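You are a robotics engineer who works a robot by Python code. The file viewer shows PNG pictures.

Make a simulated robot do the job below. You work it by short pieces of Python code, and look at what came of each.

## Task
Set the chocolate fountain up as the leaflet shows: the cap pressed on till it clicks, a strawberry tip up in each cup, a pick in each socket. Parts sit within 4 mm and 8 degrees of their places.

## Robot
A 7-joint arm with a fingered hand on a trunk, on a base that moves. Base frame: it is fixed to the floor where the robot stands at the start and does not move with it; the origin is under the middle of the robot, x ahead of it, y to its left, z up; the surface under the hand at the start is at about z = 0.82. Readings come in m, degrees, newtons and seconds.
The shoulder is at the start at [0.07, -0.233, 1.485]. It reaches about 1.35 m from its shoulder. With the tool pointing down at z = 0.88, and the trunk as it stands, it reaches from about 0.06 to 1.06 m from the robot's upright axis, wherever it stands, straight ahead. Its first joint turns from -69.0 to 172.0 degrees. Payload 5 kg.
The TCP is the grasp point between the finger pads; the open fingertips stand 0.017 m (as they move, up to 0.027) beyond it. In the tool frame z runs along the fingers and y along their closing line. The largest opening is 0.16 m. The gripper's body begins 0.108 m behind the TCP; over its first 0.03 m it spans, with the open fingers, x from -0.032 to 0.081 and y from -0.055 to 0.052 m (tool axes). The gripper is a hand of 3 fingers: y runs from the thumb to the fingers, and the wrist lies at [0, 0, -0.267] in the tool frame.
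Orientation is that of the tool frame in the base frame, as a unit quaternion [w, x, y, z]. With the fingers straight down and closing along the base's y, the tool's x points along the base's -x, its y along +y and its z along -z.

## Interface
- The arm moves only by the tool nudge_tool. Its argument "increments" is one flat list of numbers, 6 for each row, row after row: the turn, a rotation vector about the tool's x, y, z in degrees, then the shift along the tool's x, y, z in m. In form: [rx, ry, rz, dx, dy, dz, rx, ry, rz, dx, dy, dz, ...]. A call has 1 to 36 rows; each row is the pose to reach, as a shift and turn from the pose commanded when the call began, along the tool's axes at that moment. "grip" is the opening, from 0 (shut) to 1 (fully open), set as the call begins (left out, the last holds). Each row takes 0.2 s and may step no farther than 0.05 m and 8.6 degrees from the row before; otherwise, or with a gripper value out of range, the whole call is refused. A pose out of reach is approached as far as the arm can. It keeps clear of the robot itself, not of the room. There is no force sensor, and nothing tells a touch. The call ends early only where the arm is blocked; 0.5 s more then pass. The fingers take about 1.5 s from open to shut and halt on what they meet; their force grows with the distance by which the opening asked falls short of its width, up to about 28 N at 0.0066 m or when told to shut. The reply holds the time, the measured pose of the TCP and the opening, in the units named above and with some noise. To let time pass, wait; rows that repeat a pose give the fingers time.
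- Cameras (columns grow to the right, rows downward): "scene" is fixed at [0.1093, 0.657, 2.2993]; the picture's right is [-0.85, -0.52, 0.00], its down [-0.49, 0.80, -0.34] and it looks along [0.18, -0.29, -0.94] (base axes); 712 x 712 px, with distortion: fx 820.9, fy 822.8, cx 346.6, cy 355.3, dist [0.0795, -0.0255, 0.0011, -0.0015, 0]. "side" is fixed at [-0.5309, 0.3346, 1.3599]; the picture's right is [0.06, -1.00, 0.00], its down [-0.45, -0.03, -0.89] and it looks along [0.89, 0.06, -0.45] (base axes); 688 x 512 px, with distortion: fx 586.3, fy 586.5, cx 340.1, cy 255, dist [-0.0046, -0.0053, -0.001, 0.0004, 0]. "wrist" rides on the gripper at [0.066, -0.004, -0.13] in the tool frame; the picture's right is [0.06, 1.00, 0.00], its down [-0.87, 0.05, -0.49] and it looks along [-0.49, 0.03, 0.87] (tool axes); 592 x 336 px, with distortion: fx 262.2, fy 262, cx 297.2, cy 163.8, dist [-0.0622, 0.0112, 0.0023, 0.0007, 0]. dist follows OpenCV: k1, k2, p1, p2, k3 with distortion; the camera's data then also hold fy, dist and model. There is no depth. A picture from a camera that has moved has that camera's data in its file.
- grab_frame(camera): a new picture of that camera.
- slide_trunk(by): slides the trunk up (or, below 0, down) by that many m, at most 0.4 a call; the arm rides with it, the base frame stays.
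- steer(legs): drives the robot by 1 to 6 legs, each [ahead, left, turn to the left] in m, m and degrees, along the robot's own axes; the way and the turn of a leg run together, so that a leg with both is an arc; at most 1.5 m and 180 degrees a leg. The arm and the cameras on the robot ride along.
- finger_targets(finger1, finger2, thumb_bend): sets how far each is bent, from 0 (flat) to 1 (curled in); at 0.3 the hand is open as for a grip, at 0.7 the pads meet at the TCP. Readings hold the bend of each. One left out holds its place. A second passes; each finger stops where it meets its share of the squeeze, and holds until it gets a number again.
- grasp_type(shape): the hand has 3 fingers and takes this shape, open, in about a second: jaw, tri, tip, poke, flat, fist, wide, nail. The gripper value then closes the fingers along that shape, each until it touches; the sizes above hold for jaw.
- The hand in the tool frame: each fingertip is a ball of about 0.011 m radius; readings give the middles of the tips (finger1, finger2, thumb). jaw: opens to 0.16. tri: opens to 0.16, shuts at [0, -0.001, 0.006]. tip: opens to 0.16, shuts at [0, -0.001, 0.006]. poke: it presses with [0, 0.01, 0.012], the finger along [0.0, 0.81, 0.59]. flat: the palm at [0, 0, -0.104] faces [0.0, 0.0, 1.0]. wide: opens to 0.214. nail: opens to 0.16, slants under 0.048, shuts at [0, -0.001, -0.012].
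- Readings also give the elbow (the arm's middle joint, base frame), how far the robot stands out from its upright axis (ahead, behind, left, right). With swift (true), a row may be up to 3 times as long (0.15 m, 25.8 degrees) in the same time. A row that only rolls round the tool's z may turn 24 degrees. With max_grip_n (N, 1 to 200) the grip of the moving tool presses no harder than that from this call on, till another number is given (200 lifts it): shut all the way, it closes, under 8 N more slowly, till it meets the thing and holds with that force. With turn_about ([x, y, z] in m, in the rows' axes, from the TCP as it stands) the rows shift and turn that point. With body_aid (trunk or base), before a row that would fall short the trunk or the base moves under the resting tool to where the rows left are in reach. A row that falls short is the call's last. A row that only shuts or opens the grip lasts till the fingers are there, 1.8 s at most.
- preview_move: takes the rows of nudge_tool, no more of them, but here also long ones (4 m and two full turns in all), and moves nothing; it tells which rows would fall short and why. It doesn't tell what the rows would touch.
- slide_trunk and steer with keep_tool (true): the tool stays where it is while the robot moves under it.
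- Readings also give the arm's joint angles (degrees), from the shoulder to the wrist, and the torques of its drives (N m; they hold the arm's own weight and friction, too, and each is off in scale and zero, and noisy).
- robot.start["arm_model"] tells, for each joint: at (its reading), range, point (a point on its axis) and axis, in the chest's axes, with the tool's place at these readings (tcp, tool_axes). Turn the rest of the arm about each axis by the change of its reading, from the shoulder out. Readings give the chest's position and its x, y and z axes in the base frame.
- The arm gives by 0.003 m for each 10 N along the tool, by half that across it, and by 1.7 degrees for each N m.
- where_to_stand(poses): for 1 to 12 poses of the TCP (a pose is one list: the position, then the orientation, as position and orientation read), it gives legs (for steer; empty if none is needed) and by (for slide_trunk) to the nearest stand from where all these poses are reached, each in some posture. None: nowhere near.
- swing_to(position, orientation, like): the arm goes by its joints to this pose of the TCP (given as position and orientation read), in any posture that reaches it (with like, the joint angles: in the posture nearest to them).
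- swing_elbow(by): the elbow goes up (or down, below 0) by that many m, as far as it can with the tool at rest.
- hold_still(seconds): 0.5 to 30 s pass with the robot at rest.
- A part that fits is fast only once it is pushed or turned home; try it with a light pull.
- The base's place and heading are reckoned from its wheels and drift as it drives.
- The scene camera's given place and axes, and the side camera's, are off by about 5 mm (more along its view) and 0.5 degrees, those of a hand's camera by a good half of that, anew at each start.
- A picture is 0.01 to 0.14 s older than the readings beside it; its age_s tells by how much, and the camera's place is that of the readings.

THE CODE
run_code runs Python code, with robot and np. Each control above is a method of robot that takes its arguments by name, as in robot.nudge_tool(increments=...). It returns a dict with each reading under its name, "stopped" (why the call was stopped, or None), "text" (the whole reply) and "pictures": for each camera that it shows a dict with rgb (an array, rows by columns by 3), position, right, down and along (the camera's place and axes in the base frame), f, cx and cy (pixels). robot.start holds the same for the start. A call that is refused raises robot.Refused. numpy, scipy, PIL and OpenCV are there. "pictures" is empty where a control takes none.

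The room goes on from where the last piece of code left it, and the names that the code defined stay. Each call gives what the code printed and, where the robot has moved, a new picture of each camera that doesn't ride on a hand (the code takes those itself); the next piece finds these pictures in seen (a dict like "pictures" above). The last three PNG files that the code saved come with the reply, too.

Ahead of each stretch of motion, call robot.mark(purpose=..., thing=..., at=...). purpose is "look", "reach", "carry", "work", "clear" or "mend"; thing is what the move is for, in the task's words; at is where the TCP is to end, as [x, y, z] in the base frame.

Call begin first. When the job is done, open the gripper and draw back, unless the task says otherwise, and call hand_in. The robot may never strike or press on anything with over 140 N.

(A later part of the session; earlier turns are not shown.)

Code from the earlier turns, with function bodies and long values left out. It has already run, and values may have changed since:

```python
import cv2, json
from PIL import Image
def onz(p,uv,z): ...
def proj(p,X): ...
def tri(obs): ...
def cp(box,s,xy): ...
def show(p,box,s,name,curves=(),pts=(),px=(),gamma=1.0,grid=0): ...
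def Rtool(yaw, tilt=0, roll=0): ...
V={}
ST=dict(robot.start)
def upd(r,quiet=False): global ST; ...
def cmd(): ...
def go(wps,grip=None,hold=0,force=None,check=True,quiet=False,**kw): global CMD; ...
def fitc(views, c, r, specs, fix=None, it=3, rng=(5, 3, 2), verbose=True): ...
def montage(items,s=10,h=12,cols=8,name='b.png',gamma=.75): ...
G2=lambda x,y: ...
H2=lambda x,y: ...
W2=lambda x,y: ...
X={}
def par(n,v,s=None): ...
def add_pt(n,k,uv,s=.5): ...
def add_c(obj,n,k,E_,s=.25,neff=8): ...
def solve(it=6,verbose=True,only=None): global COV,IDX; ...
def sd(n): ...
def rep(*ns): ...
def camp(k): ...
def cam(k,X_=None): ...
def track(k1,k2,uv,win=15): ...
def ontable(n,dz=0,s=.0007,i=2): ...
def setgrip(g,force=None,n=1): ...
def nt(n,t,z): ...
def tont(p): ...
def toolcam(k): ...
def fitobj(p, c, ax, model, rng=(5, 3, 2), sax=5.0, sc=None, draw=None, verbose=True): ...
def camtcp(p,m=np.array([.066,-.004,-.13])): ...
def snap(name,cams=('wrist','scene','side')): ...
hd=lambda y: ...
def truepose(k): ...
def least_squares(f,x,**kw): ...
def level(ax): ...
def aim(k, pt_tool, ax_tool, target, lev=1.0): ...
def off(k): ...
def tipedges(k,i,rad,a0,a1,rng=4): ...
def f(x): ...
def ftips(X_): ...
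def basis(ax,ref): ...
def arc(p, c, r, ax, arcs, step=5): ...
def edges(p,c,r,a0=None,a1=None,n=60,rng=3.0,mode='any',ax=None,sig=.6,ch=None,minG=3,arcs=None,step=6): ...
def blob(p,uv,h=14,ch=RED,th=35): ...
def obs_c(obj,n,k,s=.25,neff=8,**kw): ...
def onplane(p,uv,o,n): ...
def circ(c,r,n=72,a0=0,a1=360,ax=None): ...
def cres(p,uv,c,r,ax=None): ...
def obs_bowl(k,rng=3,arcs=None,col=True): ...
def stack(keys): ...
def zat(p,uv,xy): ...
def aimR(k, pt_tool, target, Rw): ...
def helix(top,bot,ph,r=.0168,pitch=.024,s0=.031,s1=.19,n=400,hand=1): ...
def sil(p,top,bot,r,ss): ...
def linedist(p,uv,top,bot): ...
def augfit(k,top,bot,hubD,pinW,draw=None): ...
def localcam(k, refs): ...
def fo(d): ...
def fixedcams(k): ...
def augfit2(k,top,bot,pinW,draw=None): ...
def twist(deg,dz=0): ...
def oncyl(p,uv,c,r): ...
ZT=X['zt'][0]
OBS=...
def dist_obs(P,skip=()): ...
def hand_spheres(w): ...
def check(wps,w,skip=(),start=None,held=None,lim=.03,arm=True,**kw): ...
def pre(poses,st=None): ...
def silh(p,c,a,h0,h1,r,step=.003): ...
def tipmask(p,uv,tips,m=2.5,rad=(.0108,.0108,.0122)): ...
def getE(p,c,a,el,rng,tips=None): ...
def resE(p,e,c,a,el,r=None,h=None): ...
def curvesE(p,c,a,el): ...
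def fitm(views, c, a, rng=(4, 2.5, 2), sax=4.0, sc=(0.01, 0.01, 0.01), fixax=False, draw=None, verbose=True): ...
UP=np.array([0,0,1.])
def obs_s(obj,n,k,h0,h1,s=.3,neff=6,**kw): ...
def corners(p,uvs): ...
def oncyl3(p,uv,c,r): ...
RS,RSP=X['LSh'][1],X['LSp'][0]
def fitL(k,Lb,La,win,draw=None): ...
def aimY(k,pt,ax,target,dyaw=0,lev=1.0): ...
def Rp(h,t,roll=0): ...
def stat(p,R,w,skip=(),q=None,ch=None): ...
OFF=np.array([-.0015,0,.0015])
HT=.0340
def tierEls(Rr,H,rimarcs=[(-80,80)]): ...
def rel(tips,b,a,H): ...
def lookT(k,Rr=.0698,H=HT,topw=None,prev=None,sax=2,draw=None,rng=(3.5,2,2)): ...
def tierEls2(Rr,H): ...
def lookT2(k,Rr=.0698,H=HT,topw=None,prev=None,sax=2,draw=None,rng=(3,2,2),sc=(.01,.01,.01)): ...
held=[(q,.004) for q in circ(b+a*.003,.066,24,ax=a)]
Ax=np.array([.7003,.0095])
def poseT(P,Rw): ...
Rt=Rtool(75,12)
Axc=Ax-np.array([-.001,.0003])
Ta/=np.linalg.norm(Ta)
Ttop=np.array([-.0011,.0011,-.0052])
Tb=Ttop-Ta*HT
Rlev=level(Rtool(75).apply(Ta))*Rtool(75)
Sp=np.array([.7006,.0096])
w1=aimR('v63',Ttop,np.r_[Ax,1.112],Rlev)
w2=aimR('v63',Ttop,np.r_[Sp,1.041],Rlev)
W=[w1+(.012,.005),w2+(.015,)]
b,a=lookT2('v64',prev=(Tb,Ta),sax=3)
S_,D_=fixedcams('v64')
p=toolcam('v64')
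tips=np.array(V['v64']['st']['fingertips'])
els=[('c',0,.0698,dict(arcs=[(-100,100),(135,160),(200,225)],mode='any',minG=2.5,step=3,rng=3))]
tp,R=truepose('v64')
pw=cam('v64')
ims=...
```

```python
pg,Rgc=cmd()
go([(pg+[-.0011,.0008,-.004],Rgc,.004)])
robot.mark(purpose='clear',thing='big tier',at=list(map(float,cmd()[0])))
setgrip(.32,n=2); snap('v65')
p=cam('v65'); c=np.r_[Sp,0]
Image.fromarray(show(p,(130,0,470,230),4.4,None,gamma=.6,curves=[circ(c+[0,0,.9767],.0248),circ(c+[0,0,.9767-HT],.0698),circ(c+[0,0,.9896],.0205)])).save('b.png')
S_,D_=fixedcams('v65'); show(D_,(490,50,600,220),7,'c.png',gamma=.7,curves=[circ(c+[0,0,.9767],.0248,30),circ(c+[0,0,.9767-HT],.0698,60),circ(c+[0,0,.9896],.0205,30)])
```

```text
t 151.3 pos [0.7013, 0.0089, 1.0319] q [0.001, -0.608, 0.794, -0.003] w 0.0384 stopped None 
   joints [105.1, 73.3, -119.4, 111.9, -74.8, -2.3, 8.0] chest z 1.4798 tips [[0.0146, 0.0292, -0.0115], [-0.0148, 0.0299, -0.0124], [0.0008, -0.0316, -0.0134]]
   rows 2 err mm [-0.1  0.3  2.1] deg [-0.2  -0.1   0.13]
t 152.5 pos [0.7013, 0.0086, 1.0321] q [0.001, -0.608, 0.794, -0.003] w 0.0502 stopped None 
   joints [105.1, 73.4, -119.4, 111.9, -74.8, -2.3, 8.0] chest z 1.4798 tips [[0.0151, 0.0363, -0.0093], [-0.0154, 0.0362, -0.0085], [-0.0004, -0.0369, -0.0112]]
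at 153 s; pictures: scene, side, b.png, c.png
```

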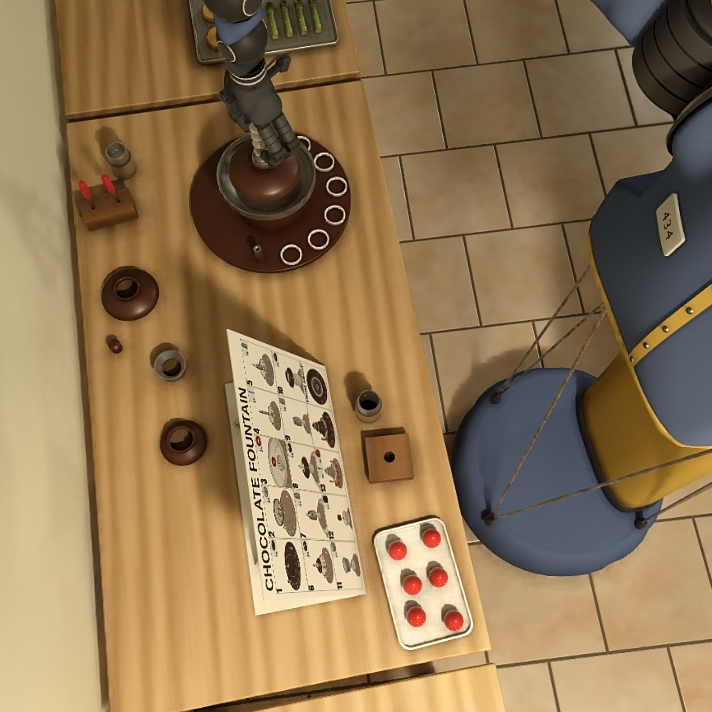

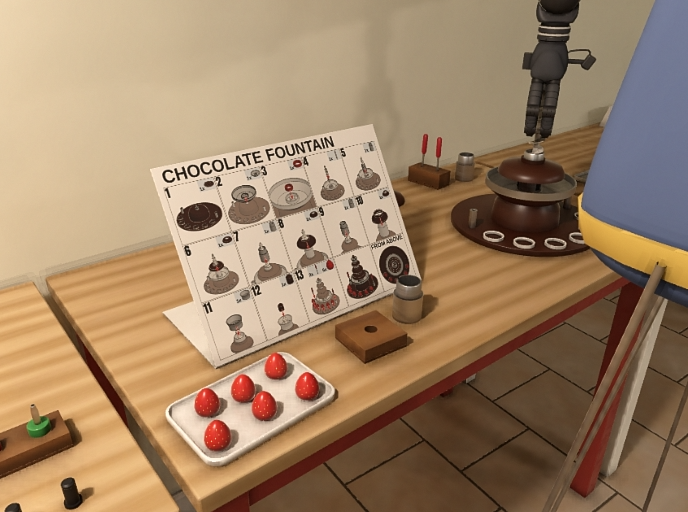

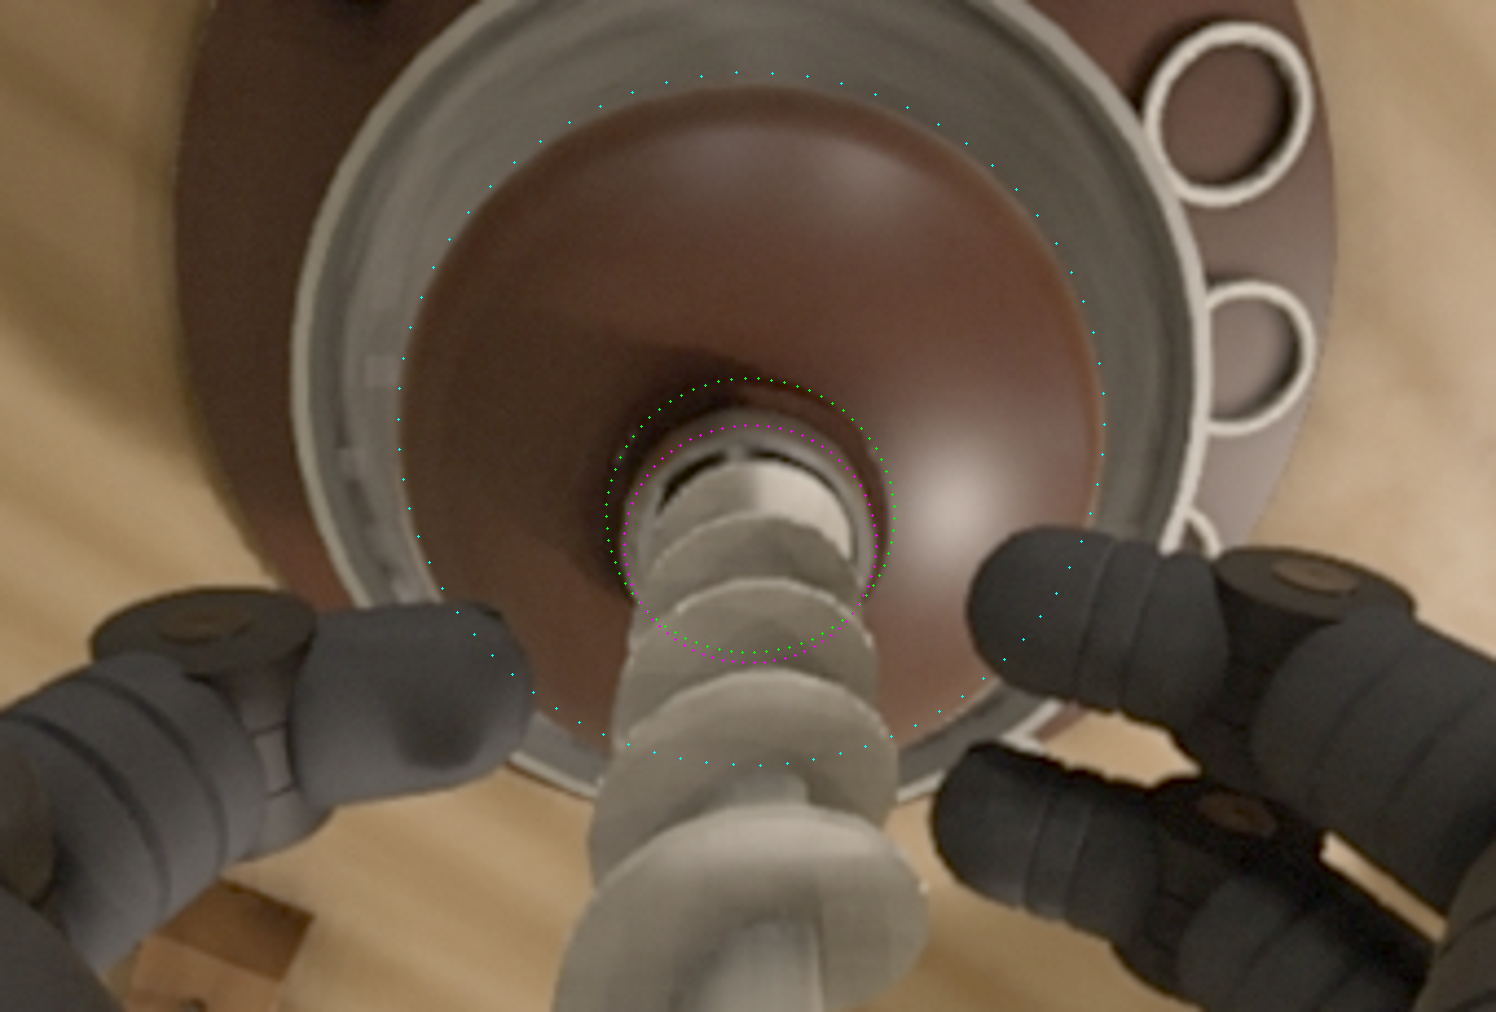

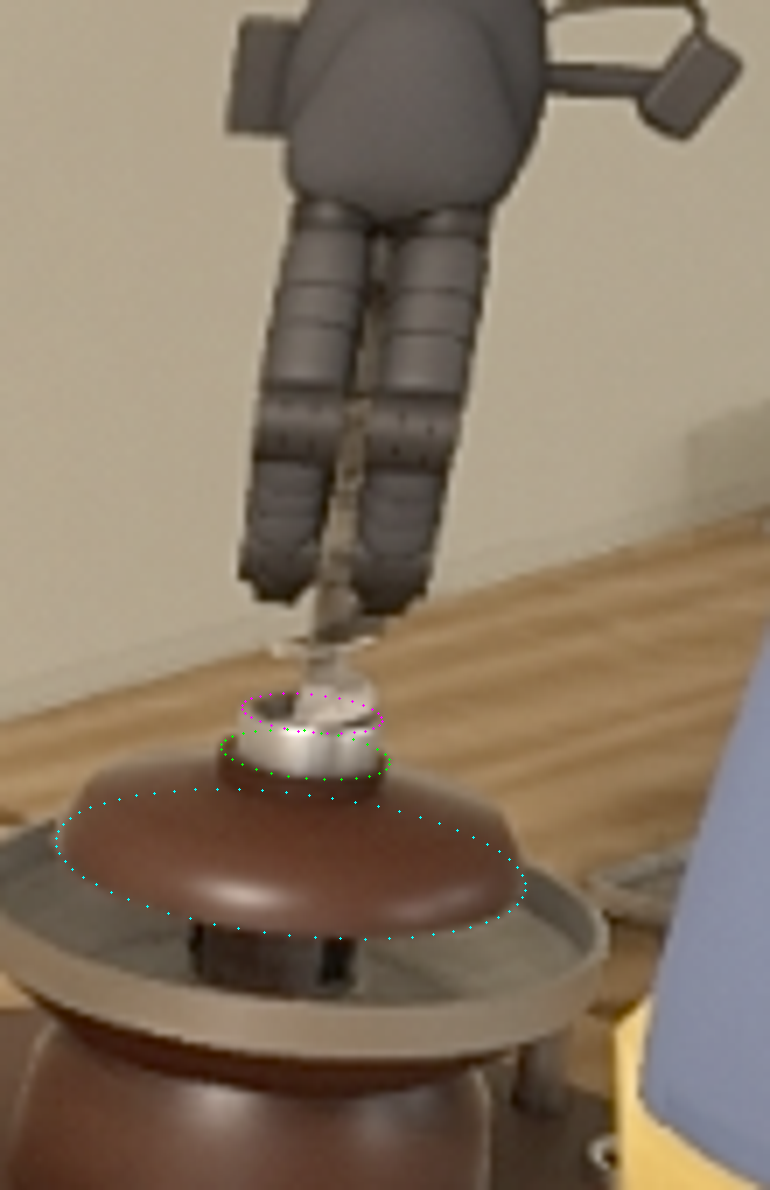

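```python
k='v65'
par('oT1b',Sp); par('T1rimB',[.9427,.0695],[.001,.0002]); 
for it in range(2):
    E_=[obs_c('oB2','bRim2',k,mode='ridge',rng=3,minG=8,arcs=[(35,125),(235,325)]),obs_c('oT1b','T1rimB',k,rng=4 if it==0 else 2,arcs=[(-95,95)],mode='out',ch=(0,.3,.7),minG=2),
        obs_c('oL2','LTop2',k,rng=2.5,arcs=[(60,110),(250,300)],mode='in',minG=3)]
    for i in (1,2):
        E_.append(obs_c('oCup%d'%i,'cupT',k,mode='ridge',rng=3,minG=20,arcs=[(0,359)] ,step=12))
    solve(verbose=it)
print(X['oT1b'],X['T1rimB'],X['oL2'],X['LTop2'],X['e_v65'])
p=cam(k); show(p,(130,0,470,230),4.4,'b.png',gamma=.6,px=np.vstack(E_),curves=[circ(np.r_[X['oT1b'],.9767],.0248),circ(np.r_[X['oT1b'],.9427],.0695),circ(np.r_[X['oL2'],.9896],.0205),circ(np.r_[X['oB2'],.9311],.0927)])
def crops(P,ks,rad,name='a.png',curves=(),sz=380,cols=4,gamma=.7,pts=()):
    ims=[]; BX={}
    for k in ks:
        p=cam(k); u=proj(p,P); r=int(np.ceil(rad*p['f']/max(.02,(P-p['position'])@p['along']))); x0,y0=int(round(u[0]))-r,int(round(u[1]))-r; BX[k]=((x0,y0),sz/(2*r))
        im=show(p,(x0,y0,x0+2*r,y0+2*r),sz/(2*r)+1e-6,None,gamma=gamma,curves=curves,pts=pts)[:sz,:sz]; im=cv2.resize(im,(sz,sz)); cv2.putText(im,k,(2,14),0,.5,(0,255,0),1); ims.append(im)
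    while len(ims)%cols: ims.append(ims[0]*0)
    Image.fromarray(np.vstack([np.hstack(ims[i:i+cols]) for i in range(0,len(ims),cols)])).save(name)
    return lambda k,xy:cp(BX[k][0],BX[k][1],(xy[0]%sz,xy[1]%sz))
def seenin(P,m=5):
    o=[]
    for k in V:
        if V[k]['cam']=='wrist' and k!='v0':
            p=cam(k); d=(P-p['position'])@p['along']
            if d>.05:
                u=proj(p,P)
                if m<u[0]<592-m and m<u[1]<336-m and d/np.linalg.norm(P-p['position'])>.55: o.append(k)
    return o
MS=np.array([1.005,.105,.865]); print(seenin(MS))
px=crops(MS,['v63','v65S','v65D','v27','v47','v9','v17','v25'],.06)
```

```text
cost 587.5 it 5
wrist [-0.7  2.3 -4.6] [-0.05 -0.14 -0.09] +- [0.3 0.2 0.3] [0.05 0.05 0.04]
scene [-0.5  1.5 -3.2] [-0.24 -0.11 -0.19] +- [2.8 2.3 1.1] [0.08 0.1  0.16]
side [-2.6  3.1 -3.5] [-0.41  0.1  -0.57] +- [3.1 1.8 1.9] [0.09 0.15 0.12]
bad []
[0.7016 0.0112] [0.9423 0.0694] [0.7008 0.0097] [0.9894 0.0205] [ 0.0003 -0.      0.0004  0.0012  0.0003 -0.0006]
['v7', 'v8', 'v9', 'v10', 'v11', 'v17', 'v24', 'v27', 'v38', 'v39', 'v40_12', 'v40_23', 'v40_33', 'v40_42', 'v47', 'v48', 'v49', 'v50', 'v63', 'v64', 'v65']
at 153 s; pictures: b.png, a.png
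```

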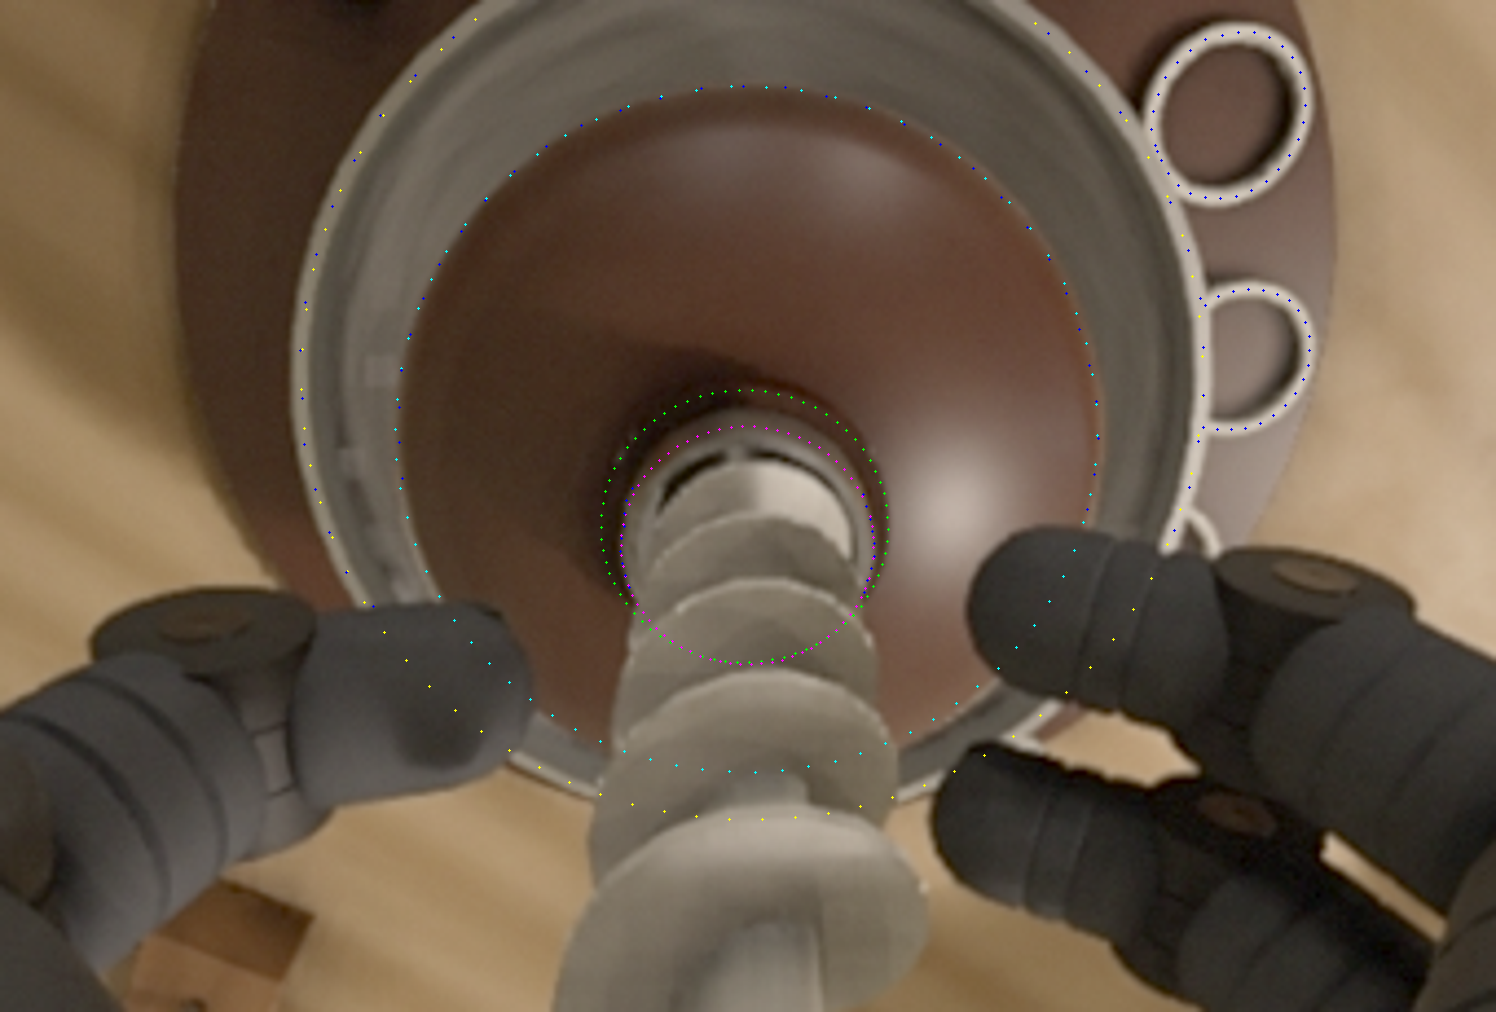

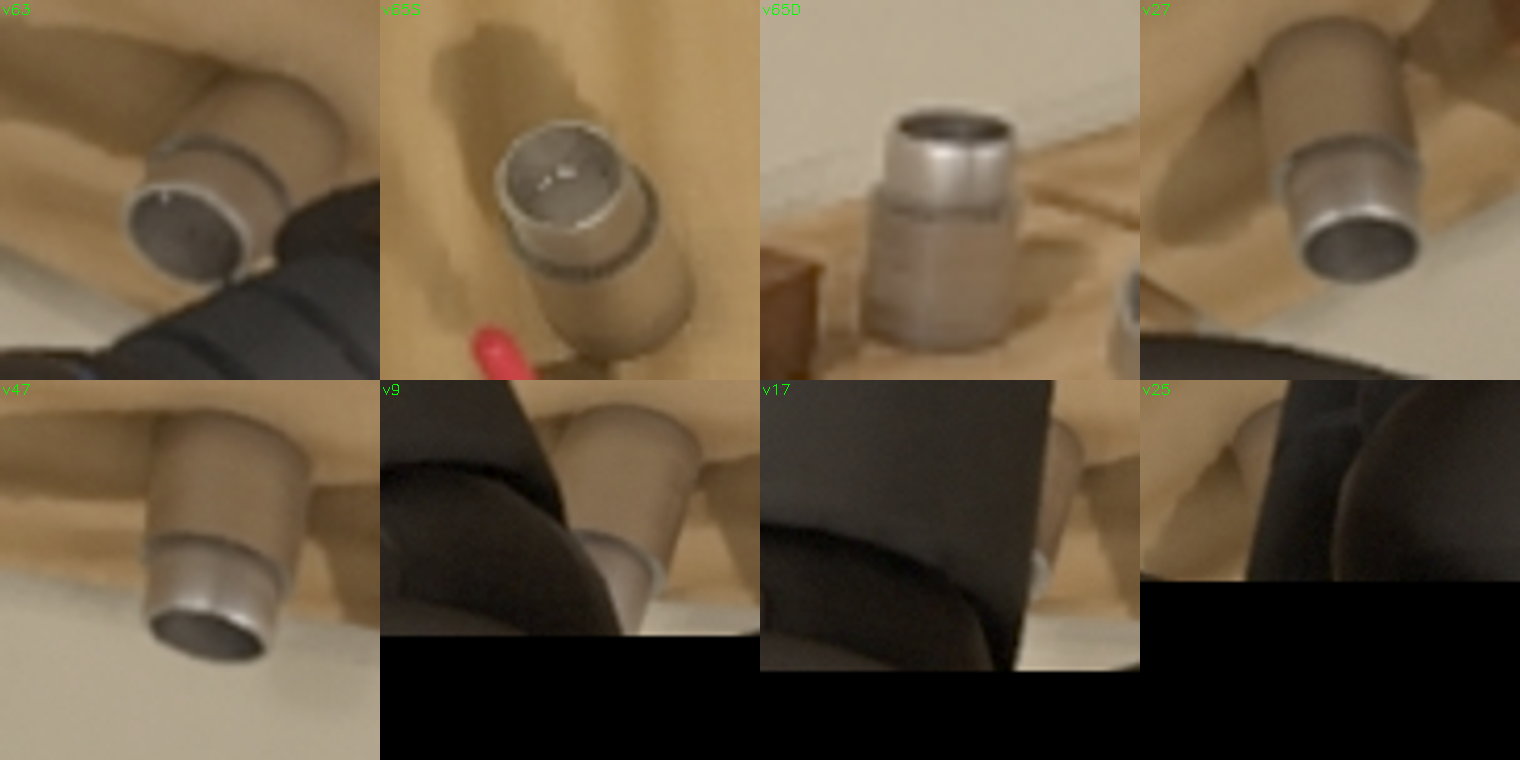

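```python
ob=[('v63',(186,232)),('v65S',(561,178)),('v65D',(955,128)),('v27',(1360,248)),('v47',(207,636))]
c,e=tri([(cam(k),px(k,xy)) for k,xy in ob]); print(c,e)
par('oM',c[:2]); par('MIn',[c[2],.018],[.01,.001]); par('MSh',[c[2]-.023,.0245],[.01,.0001]); par('MBot',[ZT,.0245],[.001,.0001])
for it in range(2):
    EE={}
    for k in ('v63','v27','v47','v65D','v65S'):
        EE[k]=np.vstack([obs_c('oM','MIn',k,rng=2,mode='out',minG=5,step=15,s=.35),obs_c('oM','MBot',k,rng=2,mode='out',minG=2,arcs=[(-60,60)],step=10,s=.4)])
    solve(verbose=it)
print(X['oM'],sd('oM'),X['MIn'],X['MBot'],tont(np.r_[X['oM'],0]))
c=np.r_[X['oM'],0]; zM=X['MIn'][0]
px=crops(MS,['v63','v65S','v65D','v27','v47','v9'],.06,curves=[circ(c+[0,0,zM],.018,24),circ(c+[0,0,zM-.023],.0245,24),circ(c+[0,0,ZT],.0245,24)],cols=3,sz=480)
SS=np.array([.297,.2804,.86]); print(seenin(SS)); c=np.r_[SS[:2],0]
px=crops(SS,['v1','v28','v30','v43','v44','v65D'],.06,name='b.png',curves=[circ(c+[0,0,.8896],.018,24),circ(c+[0,0,.8896-.023],.0245,24),circ(c+[0,0,ZT],.0245,24)],cols=3,sz=480)
```

```text
[0.9982 0.1092 0.8873] [0.0014, 0.0011, 0.0012, 0.0005, 0.0001]
cost 611.2 it 5
wrist [-0.7  2.3 -4.6] [-0.06 -0.14 -0.09] +- [0.3 0.2 0.3] [0.05 0.04 0.04]
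scene [ 0.4  2.5 -3.2] [-0.2  -0.15 -0.17] +- [2.7 2.2 1.1] [0.08 0.09 0.16]
side [-2.6  3.5 -3.4] [-0.38  0.1  -0.57] +- [3.1 1.4 1.9] [0.07 0.15 0.12]
bad []
[0.9969 0.1096] [0.0006 0.0004] [0.8891 0.0175] [0.8208 0.0245] [ 0.8167 -0.5822  0.    ]
['v28', 'v29', 'v30', 'v31', 'v32', 'v33', 'v34', 'v35', 'v36', 'v37', 'v38', 'v39', 'v40_12', 'v40_23', 'v40_33', 'v40_42', 'v40_51', 'v40_60', 'v40_69', 'v41', 'v42', 'v43', 'v44', 'v45', 'v51', 'v52', 'v53', 'v54', 'v55', 'v56', 'v57', 'v57b', 'v58', 'v59', 'v60', 'v61', 'v61b', 'v62', 'v63', 'v64', 'v65']
at 153 s; pictures: a.png, b.png
```

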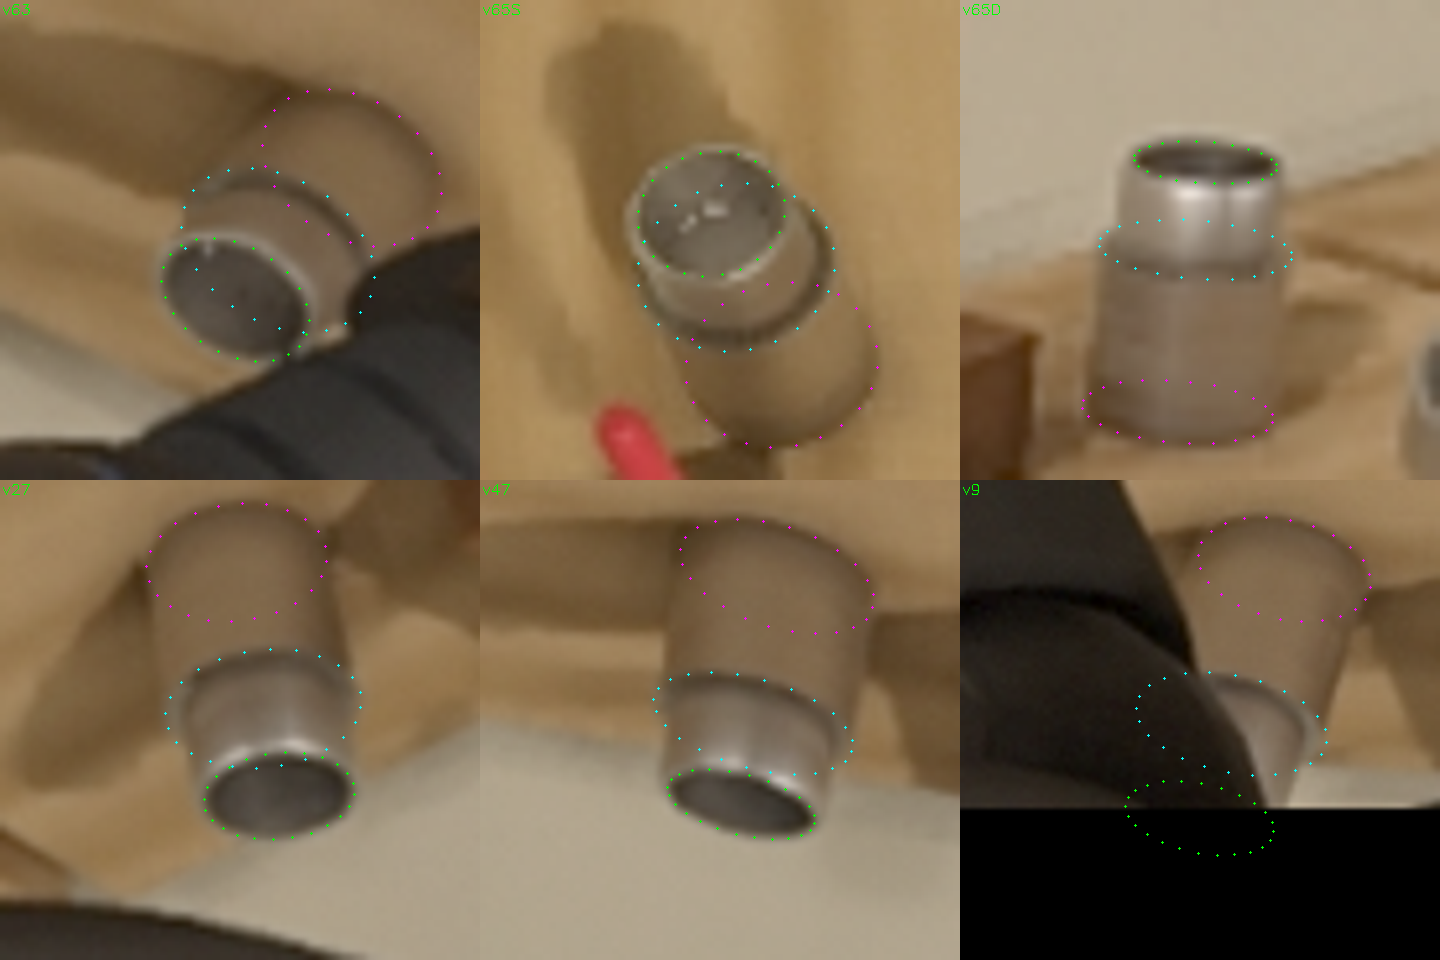

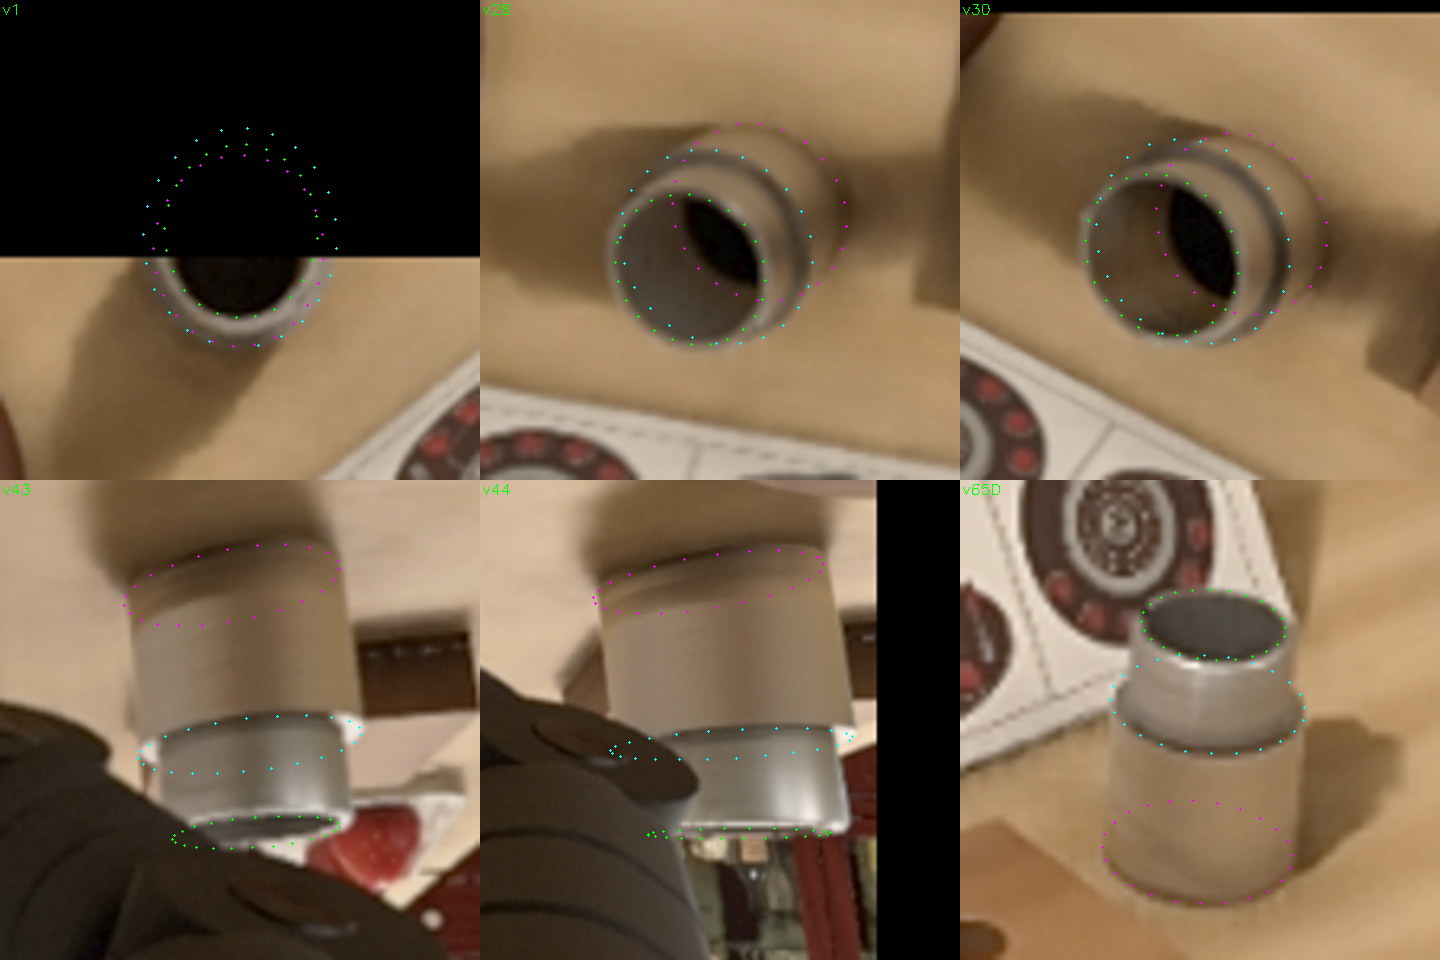

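```python
TL,TR,BL,BR=[X[n] for n in('lfTL','lfTR','lfBL','lfBR')]
def flat(k,u0,u1,v0,v1,s=2600):
    p=cam(k); us=np.linspace(u0,u1,int((u1-u0)*.418*s)); vs=np.linspace(v0,v1,int((v1-v0)*.303*s)); U,Vv=np.meshgrid(us,vs)
    P=(TL*(1-U[...,None])+TR*U[...,None])*(1-Vv[...,None])+(BL*(1-U[...,None])+BR*U[...,None])*Vv[...,None]
    uv=proj(p,P.reshape(-1,3)).reshape(*U.shape,2).astype(np.float32); return cv2.remap(p['rgb'],uv[...,0],uv[...,1],cv2.INTER_CUBIC)
Image.fromarray(flat('v1',0,1,.35,1,3700)).save('a.png'); Image.fromarray(flat('v28',0,1,.35,1,3700)).save('b.png'); Image.fromarray(flat('v34',0,1,.35,1,3700)).save('c.png')
```

```text
at 153 s; pictures: a.png, b.png, c.png
```

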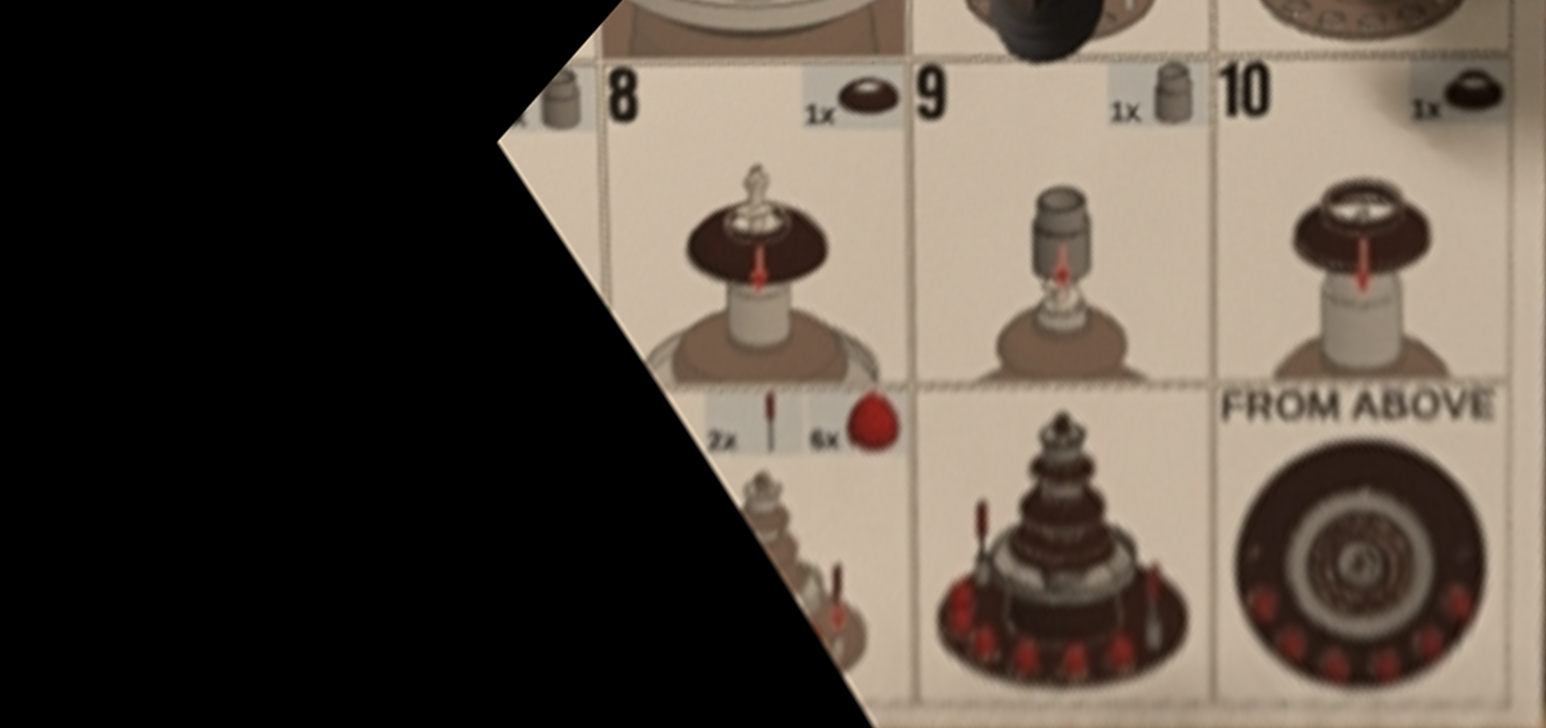

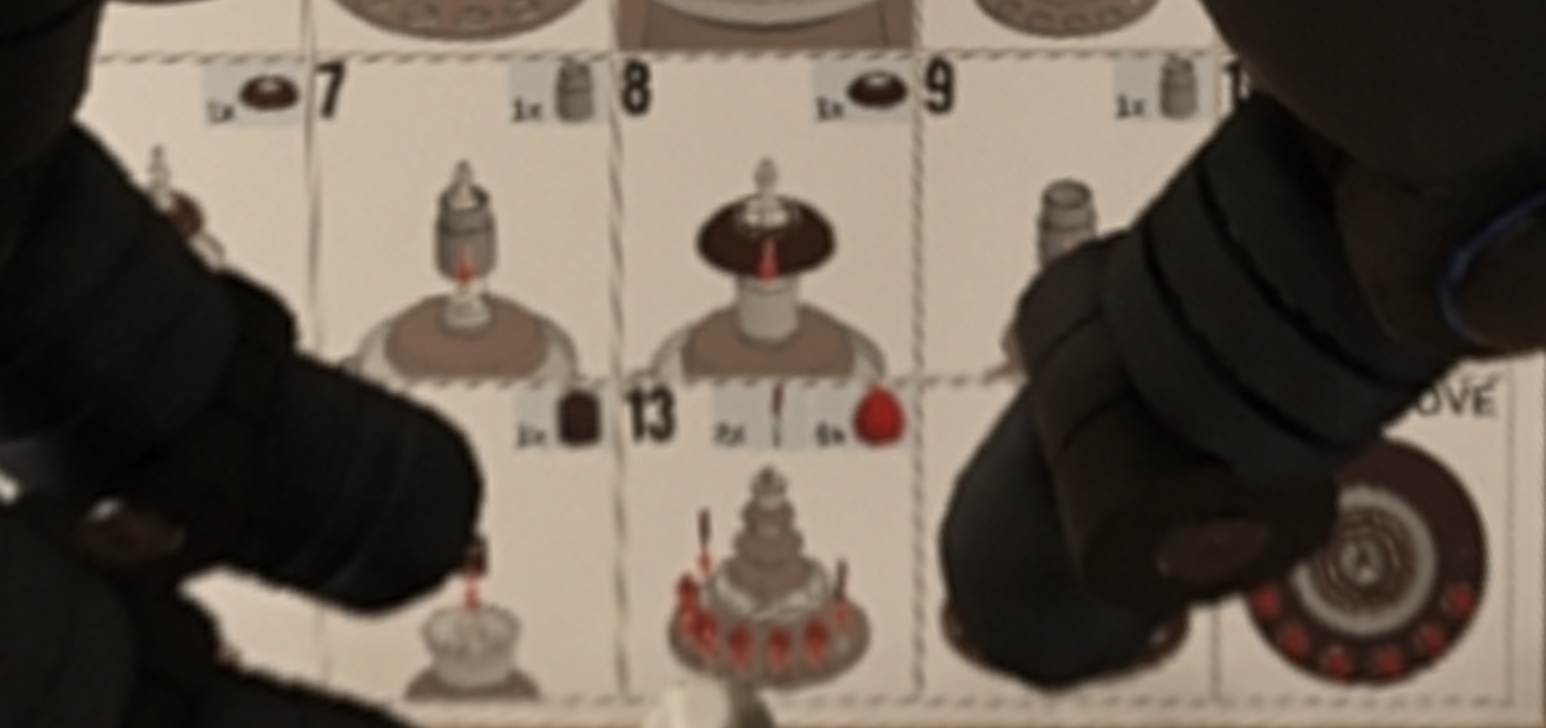

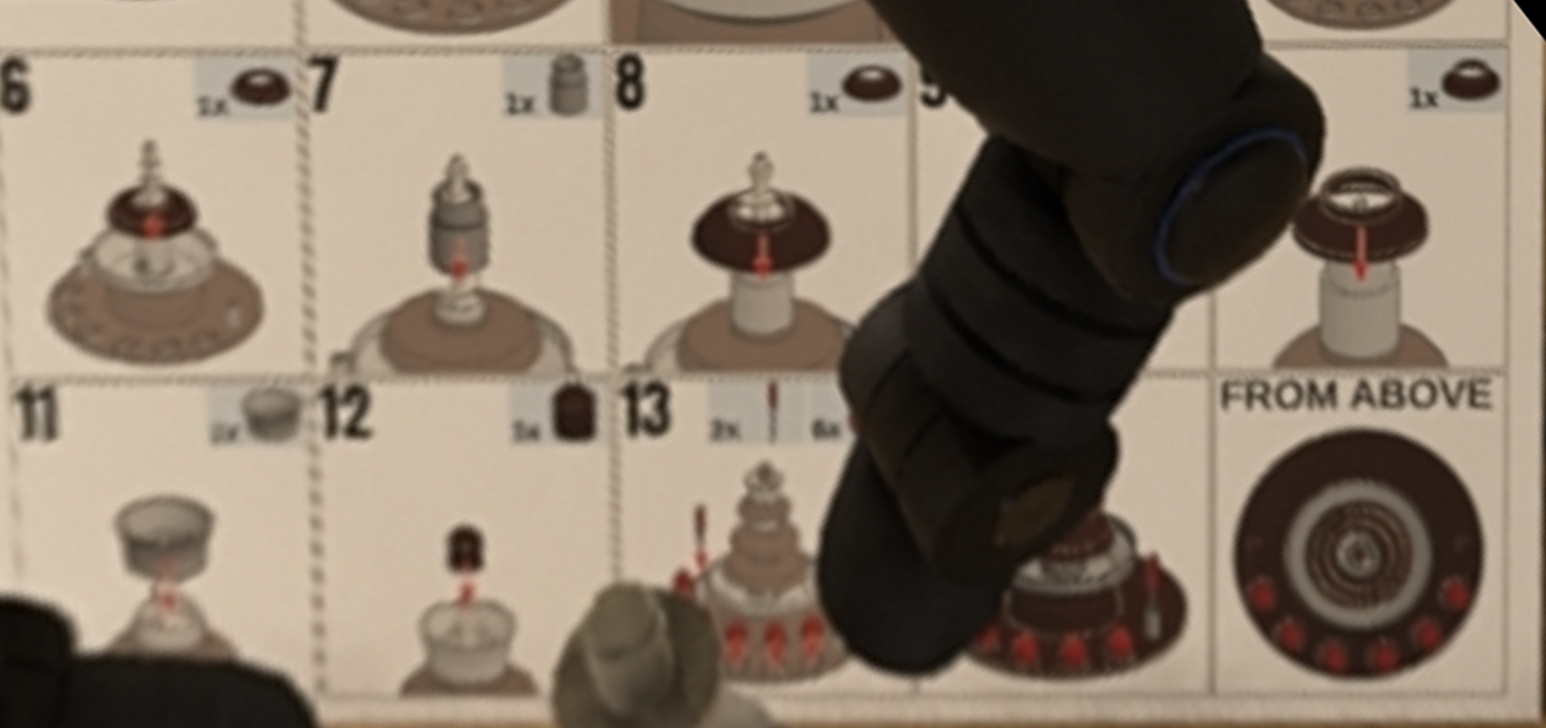

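```python
Sp=np.array([.7008,.0098])
OBS['stack']=[(Sp,.0245,.89,.977),(Sp,.0205,.966,.9896),(Sp,.0697,.942,.951),(Sp,.0645,.942,.957),(Sp,.058,.942,.963),(Sp,.045,.942,.967),(Sp,.035,.942,.97)]
OBS['msleeve']=[(X['oM'],.0245,ZT,.867),(X['oM'],.0205,ZT,.890)]
GP=np.array([0,0,.0055]); Rg=Rtool(70,50); Mg=np.r_[X['oM'],.8215+.0265]; pg=Mg-Rg.apply(GP)-OFF
p0,R0=cmd(); zg=Rg.apply([0,0,1])
W=[(p0-hd(75)*.065+[0,0,.015],Rtool(75,10),.025,.04),(np.array([.85,-.045,1.0]),Rtool(72,35),None,.08),(pg-zg*.04,Rg)]
for w_ in (.16,.08): ps=check(W,w_)
check([(pg,Rg)],.08,start=W[-1]); pre(ps)
```

```text
15 rows; near: [('bowl', 8, 'finger', 9), ('auger', -9, 'tip', 5), ('stack', 6, 'tip', 7), ('table', 28, 'tip', 14)] joint margin 10 j5 row 0 [  67.   70. -108.   71.   -1.   18.  -10.]
15 rows; near: [('bowl', 29, 'finger', 9), ('auger', -2, 'palm', 0), ('msleeve', 23, 'tip', 14), ('stack', 27, 'tip', 5), ('table', 28, 'tip', 14)] joint margin 10 j5 row 0 [  67.   70. -108.   71.   -1.   18.  -10.]
4 rows; near: [('msleeve', 15, 'tip', 2), ('pblock', 13, 'tip', 3), ('table', 2, 'tip', 3)] joint margin 28 j3 row 0 [  68.   65. -113.   66.    3.   19.   -7.]
every row is in reach
at 153 s; pictures: scene, side
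```

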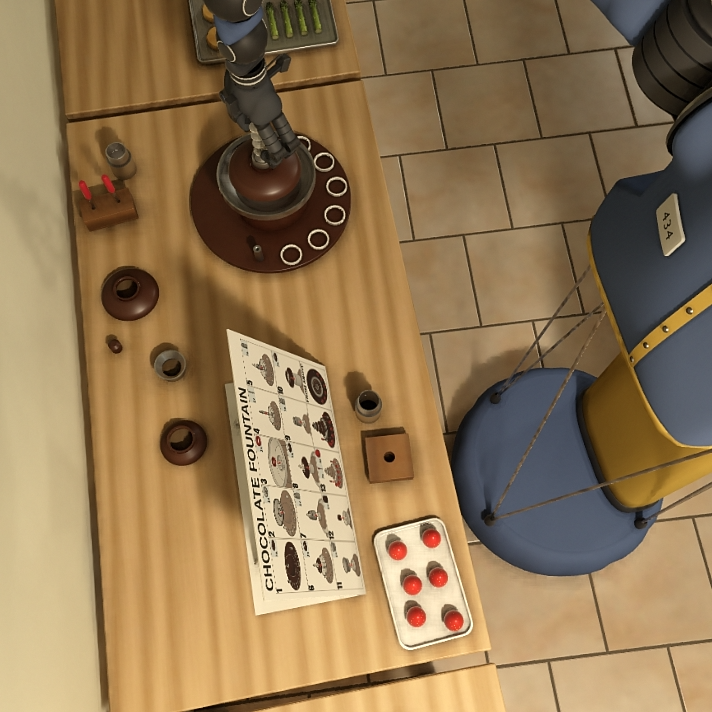

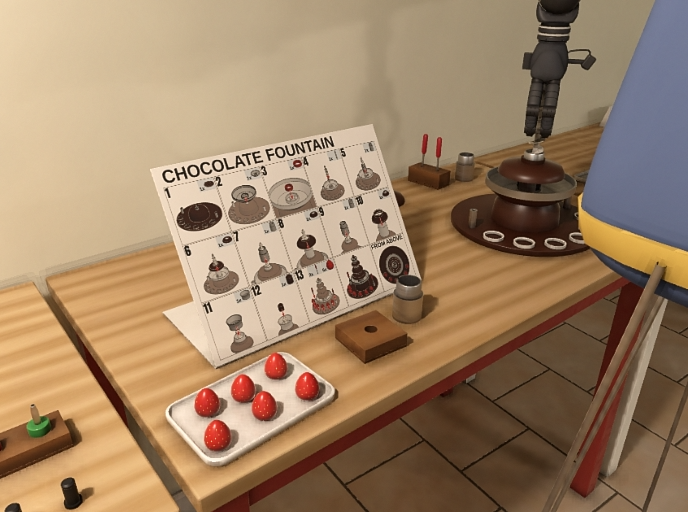

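```python
Mg=np.r_[X['oM'],.8215+.028]; pg=Mg-Rg.apply(GP)-OFF
W=[(p0-hd(75)*.085+[0,0,.035],Rtool(75,10),.03,.04),(np.array([.86,-.07,1.03]),Rtool(72,33),None,.08),(pg-zg*.04,Rg)]
for w_ in (.16,.08): ps=check(W,w_)
robot.mark(purpose='reach',thing='sleeve',at=list(map(float,pg)))
upd(robot.grasp_type(shape='jaw'),quiet=True)
go(W,grip=.48,force=200); snap('v66')
def slEls(hs=.0452,ht=.068,h0=.003,h1=.042):
    return [('s',h0,h1,RS,dict(minG=2,step=.002)),('s',hs+.003,ht-.003,RSP,dict(minG=2,step=.002)),('c',0,RS,dict(arcs=[(-75,75)],minG=2)),('c',hs,RS,dict(arcs=[(-70,70)],minG=2,rng=2))]
def lookS(k,botw=None,prev=None,sax=1,draw=None,els=None,rng=(4,2.5,2),sc=(.01,.01,.01)):
    p=toolcam(k); tp,R=truepose(k); tips=np.array(V[k]['st']['fingertips'])
    b0,a0=prev if prev is not None else (R.inv().apply(botw-tp),R.inv().apply(UP))
    b,a=fitm([(p,els or slEls(),tips,1)],b0,a0,rng=rng,sax=sax,draw=draw,sc=sc)
    print('  ',rel(tips,b,a,0),'off',(off(k)*1000).round(1),'\n   bottom world',tp+R.apply(b),'axis',R.apply(a)); return b,a
b,a=lookS('v66',botw=np.r_[X['oM'],.8212],sax=.5,draw='a.png')
Image.fromarray(V['v66']['rgb']).resize((1480,840),Image.BICUBIC).save('c.png')
```

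```text
16 rows; near: [('bowl', 25, 'finger', 10), ('auger', -1, 'palm', 0), ('table', 29, 'tip', 15)] joint margin 10 j5 row 0 [  67.   70. -108.   71.   -1.   18.  -10.]
16 rows; near: [('auger', -1, 'palm', 0), ('msleeve', 23, 'tip', 15), ('table', 29, 'tip', 15)] joint margin 10 j5 row 0 [  67.   70. -108.   71.   -1.   18.  -10.]
t 157.1 pos [0.9845, 0.0763, 0.8787] q [0.344, -0.521, 0.743, 0.242] w 0.0763 stopped None 
   joints [78.0, 69.1, -124.6, 72.4, 5.7, 17.6, -4.4] chest z 1.4806 tips [[0.014, 0.0494, 0.0068], [-0.0154, 0.049, 0.0059], [-0.0002, -0.0505, 0.0042]]
   rows 16 err mm [-2.  -0.6  1.5] deg [-0.23  0.15  0.11]
bottom [ 0.0222 -0.0008  0.0649] axis [-0.7591  0.0033 -0.651 ] n [[39, 17, 18, 23]] mad 0.13 sd [0.2  0.13 0.43 0.41 0.18]
   ('h', array([44.2, 67.1, 56.3]), 'r', array([63.3, 53.6, 59. ])) off [-1.   0.3  2.2] 
   bottom world [0.9981 0.1099 0.8206] axis [-0.0038 -0.0045  1.    ]
at 157 s; pictures: scene, side, a.png, c.png
```

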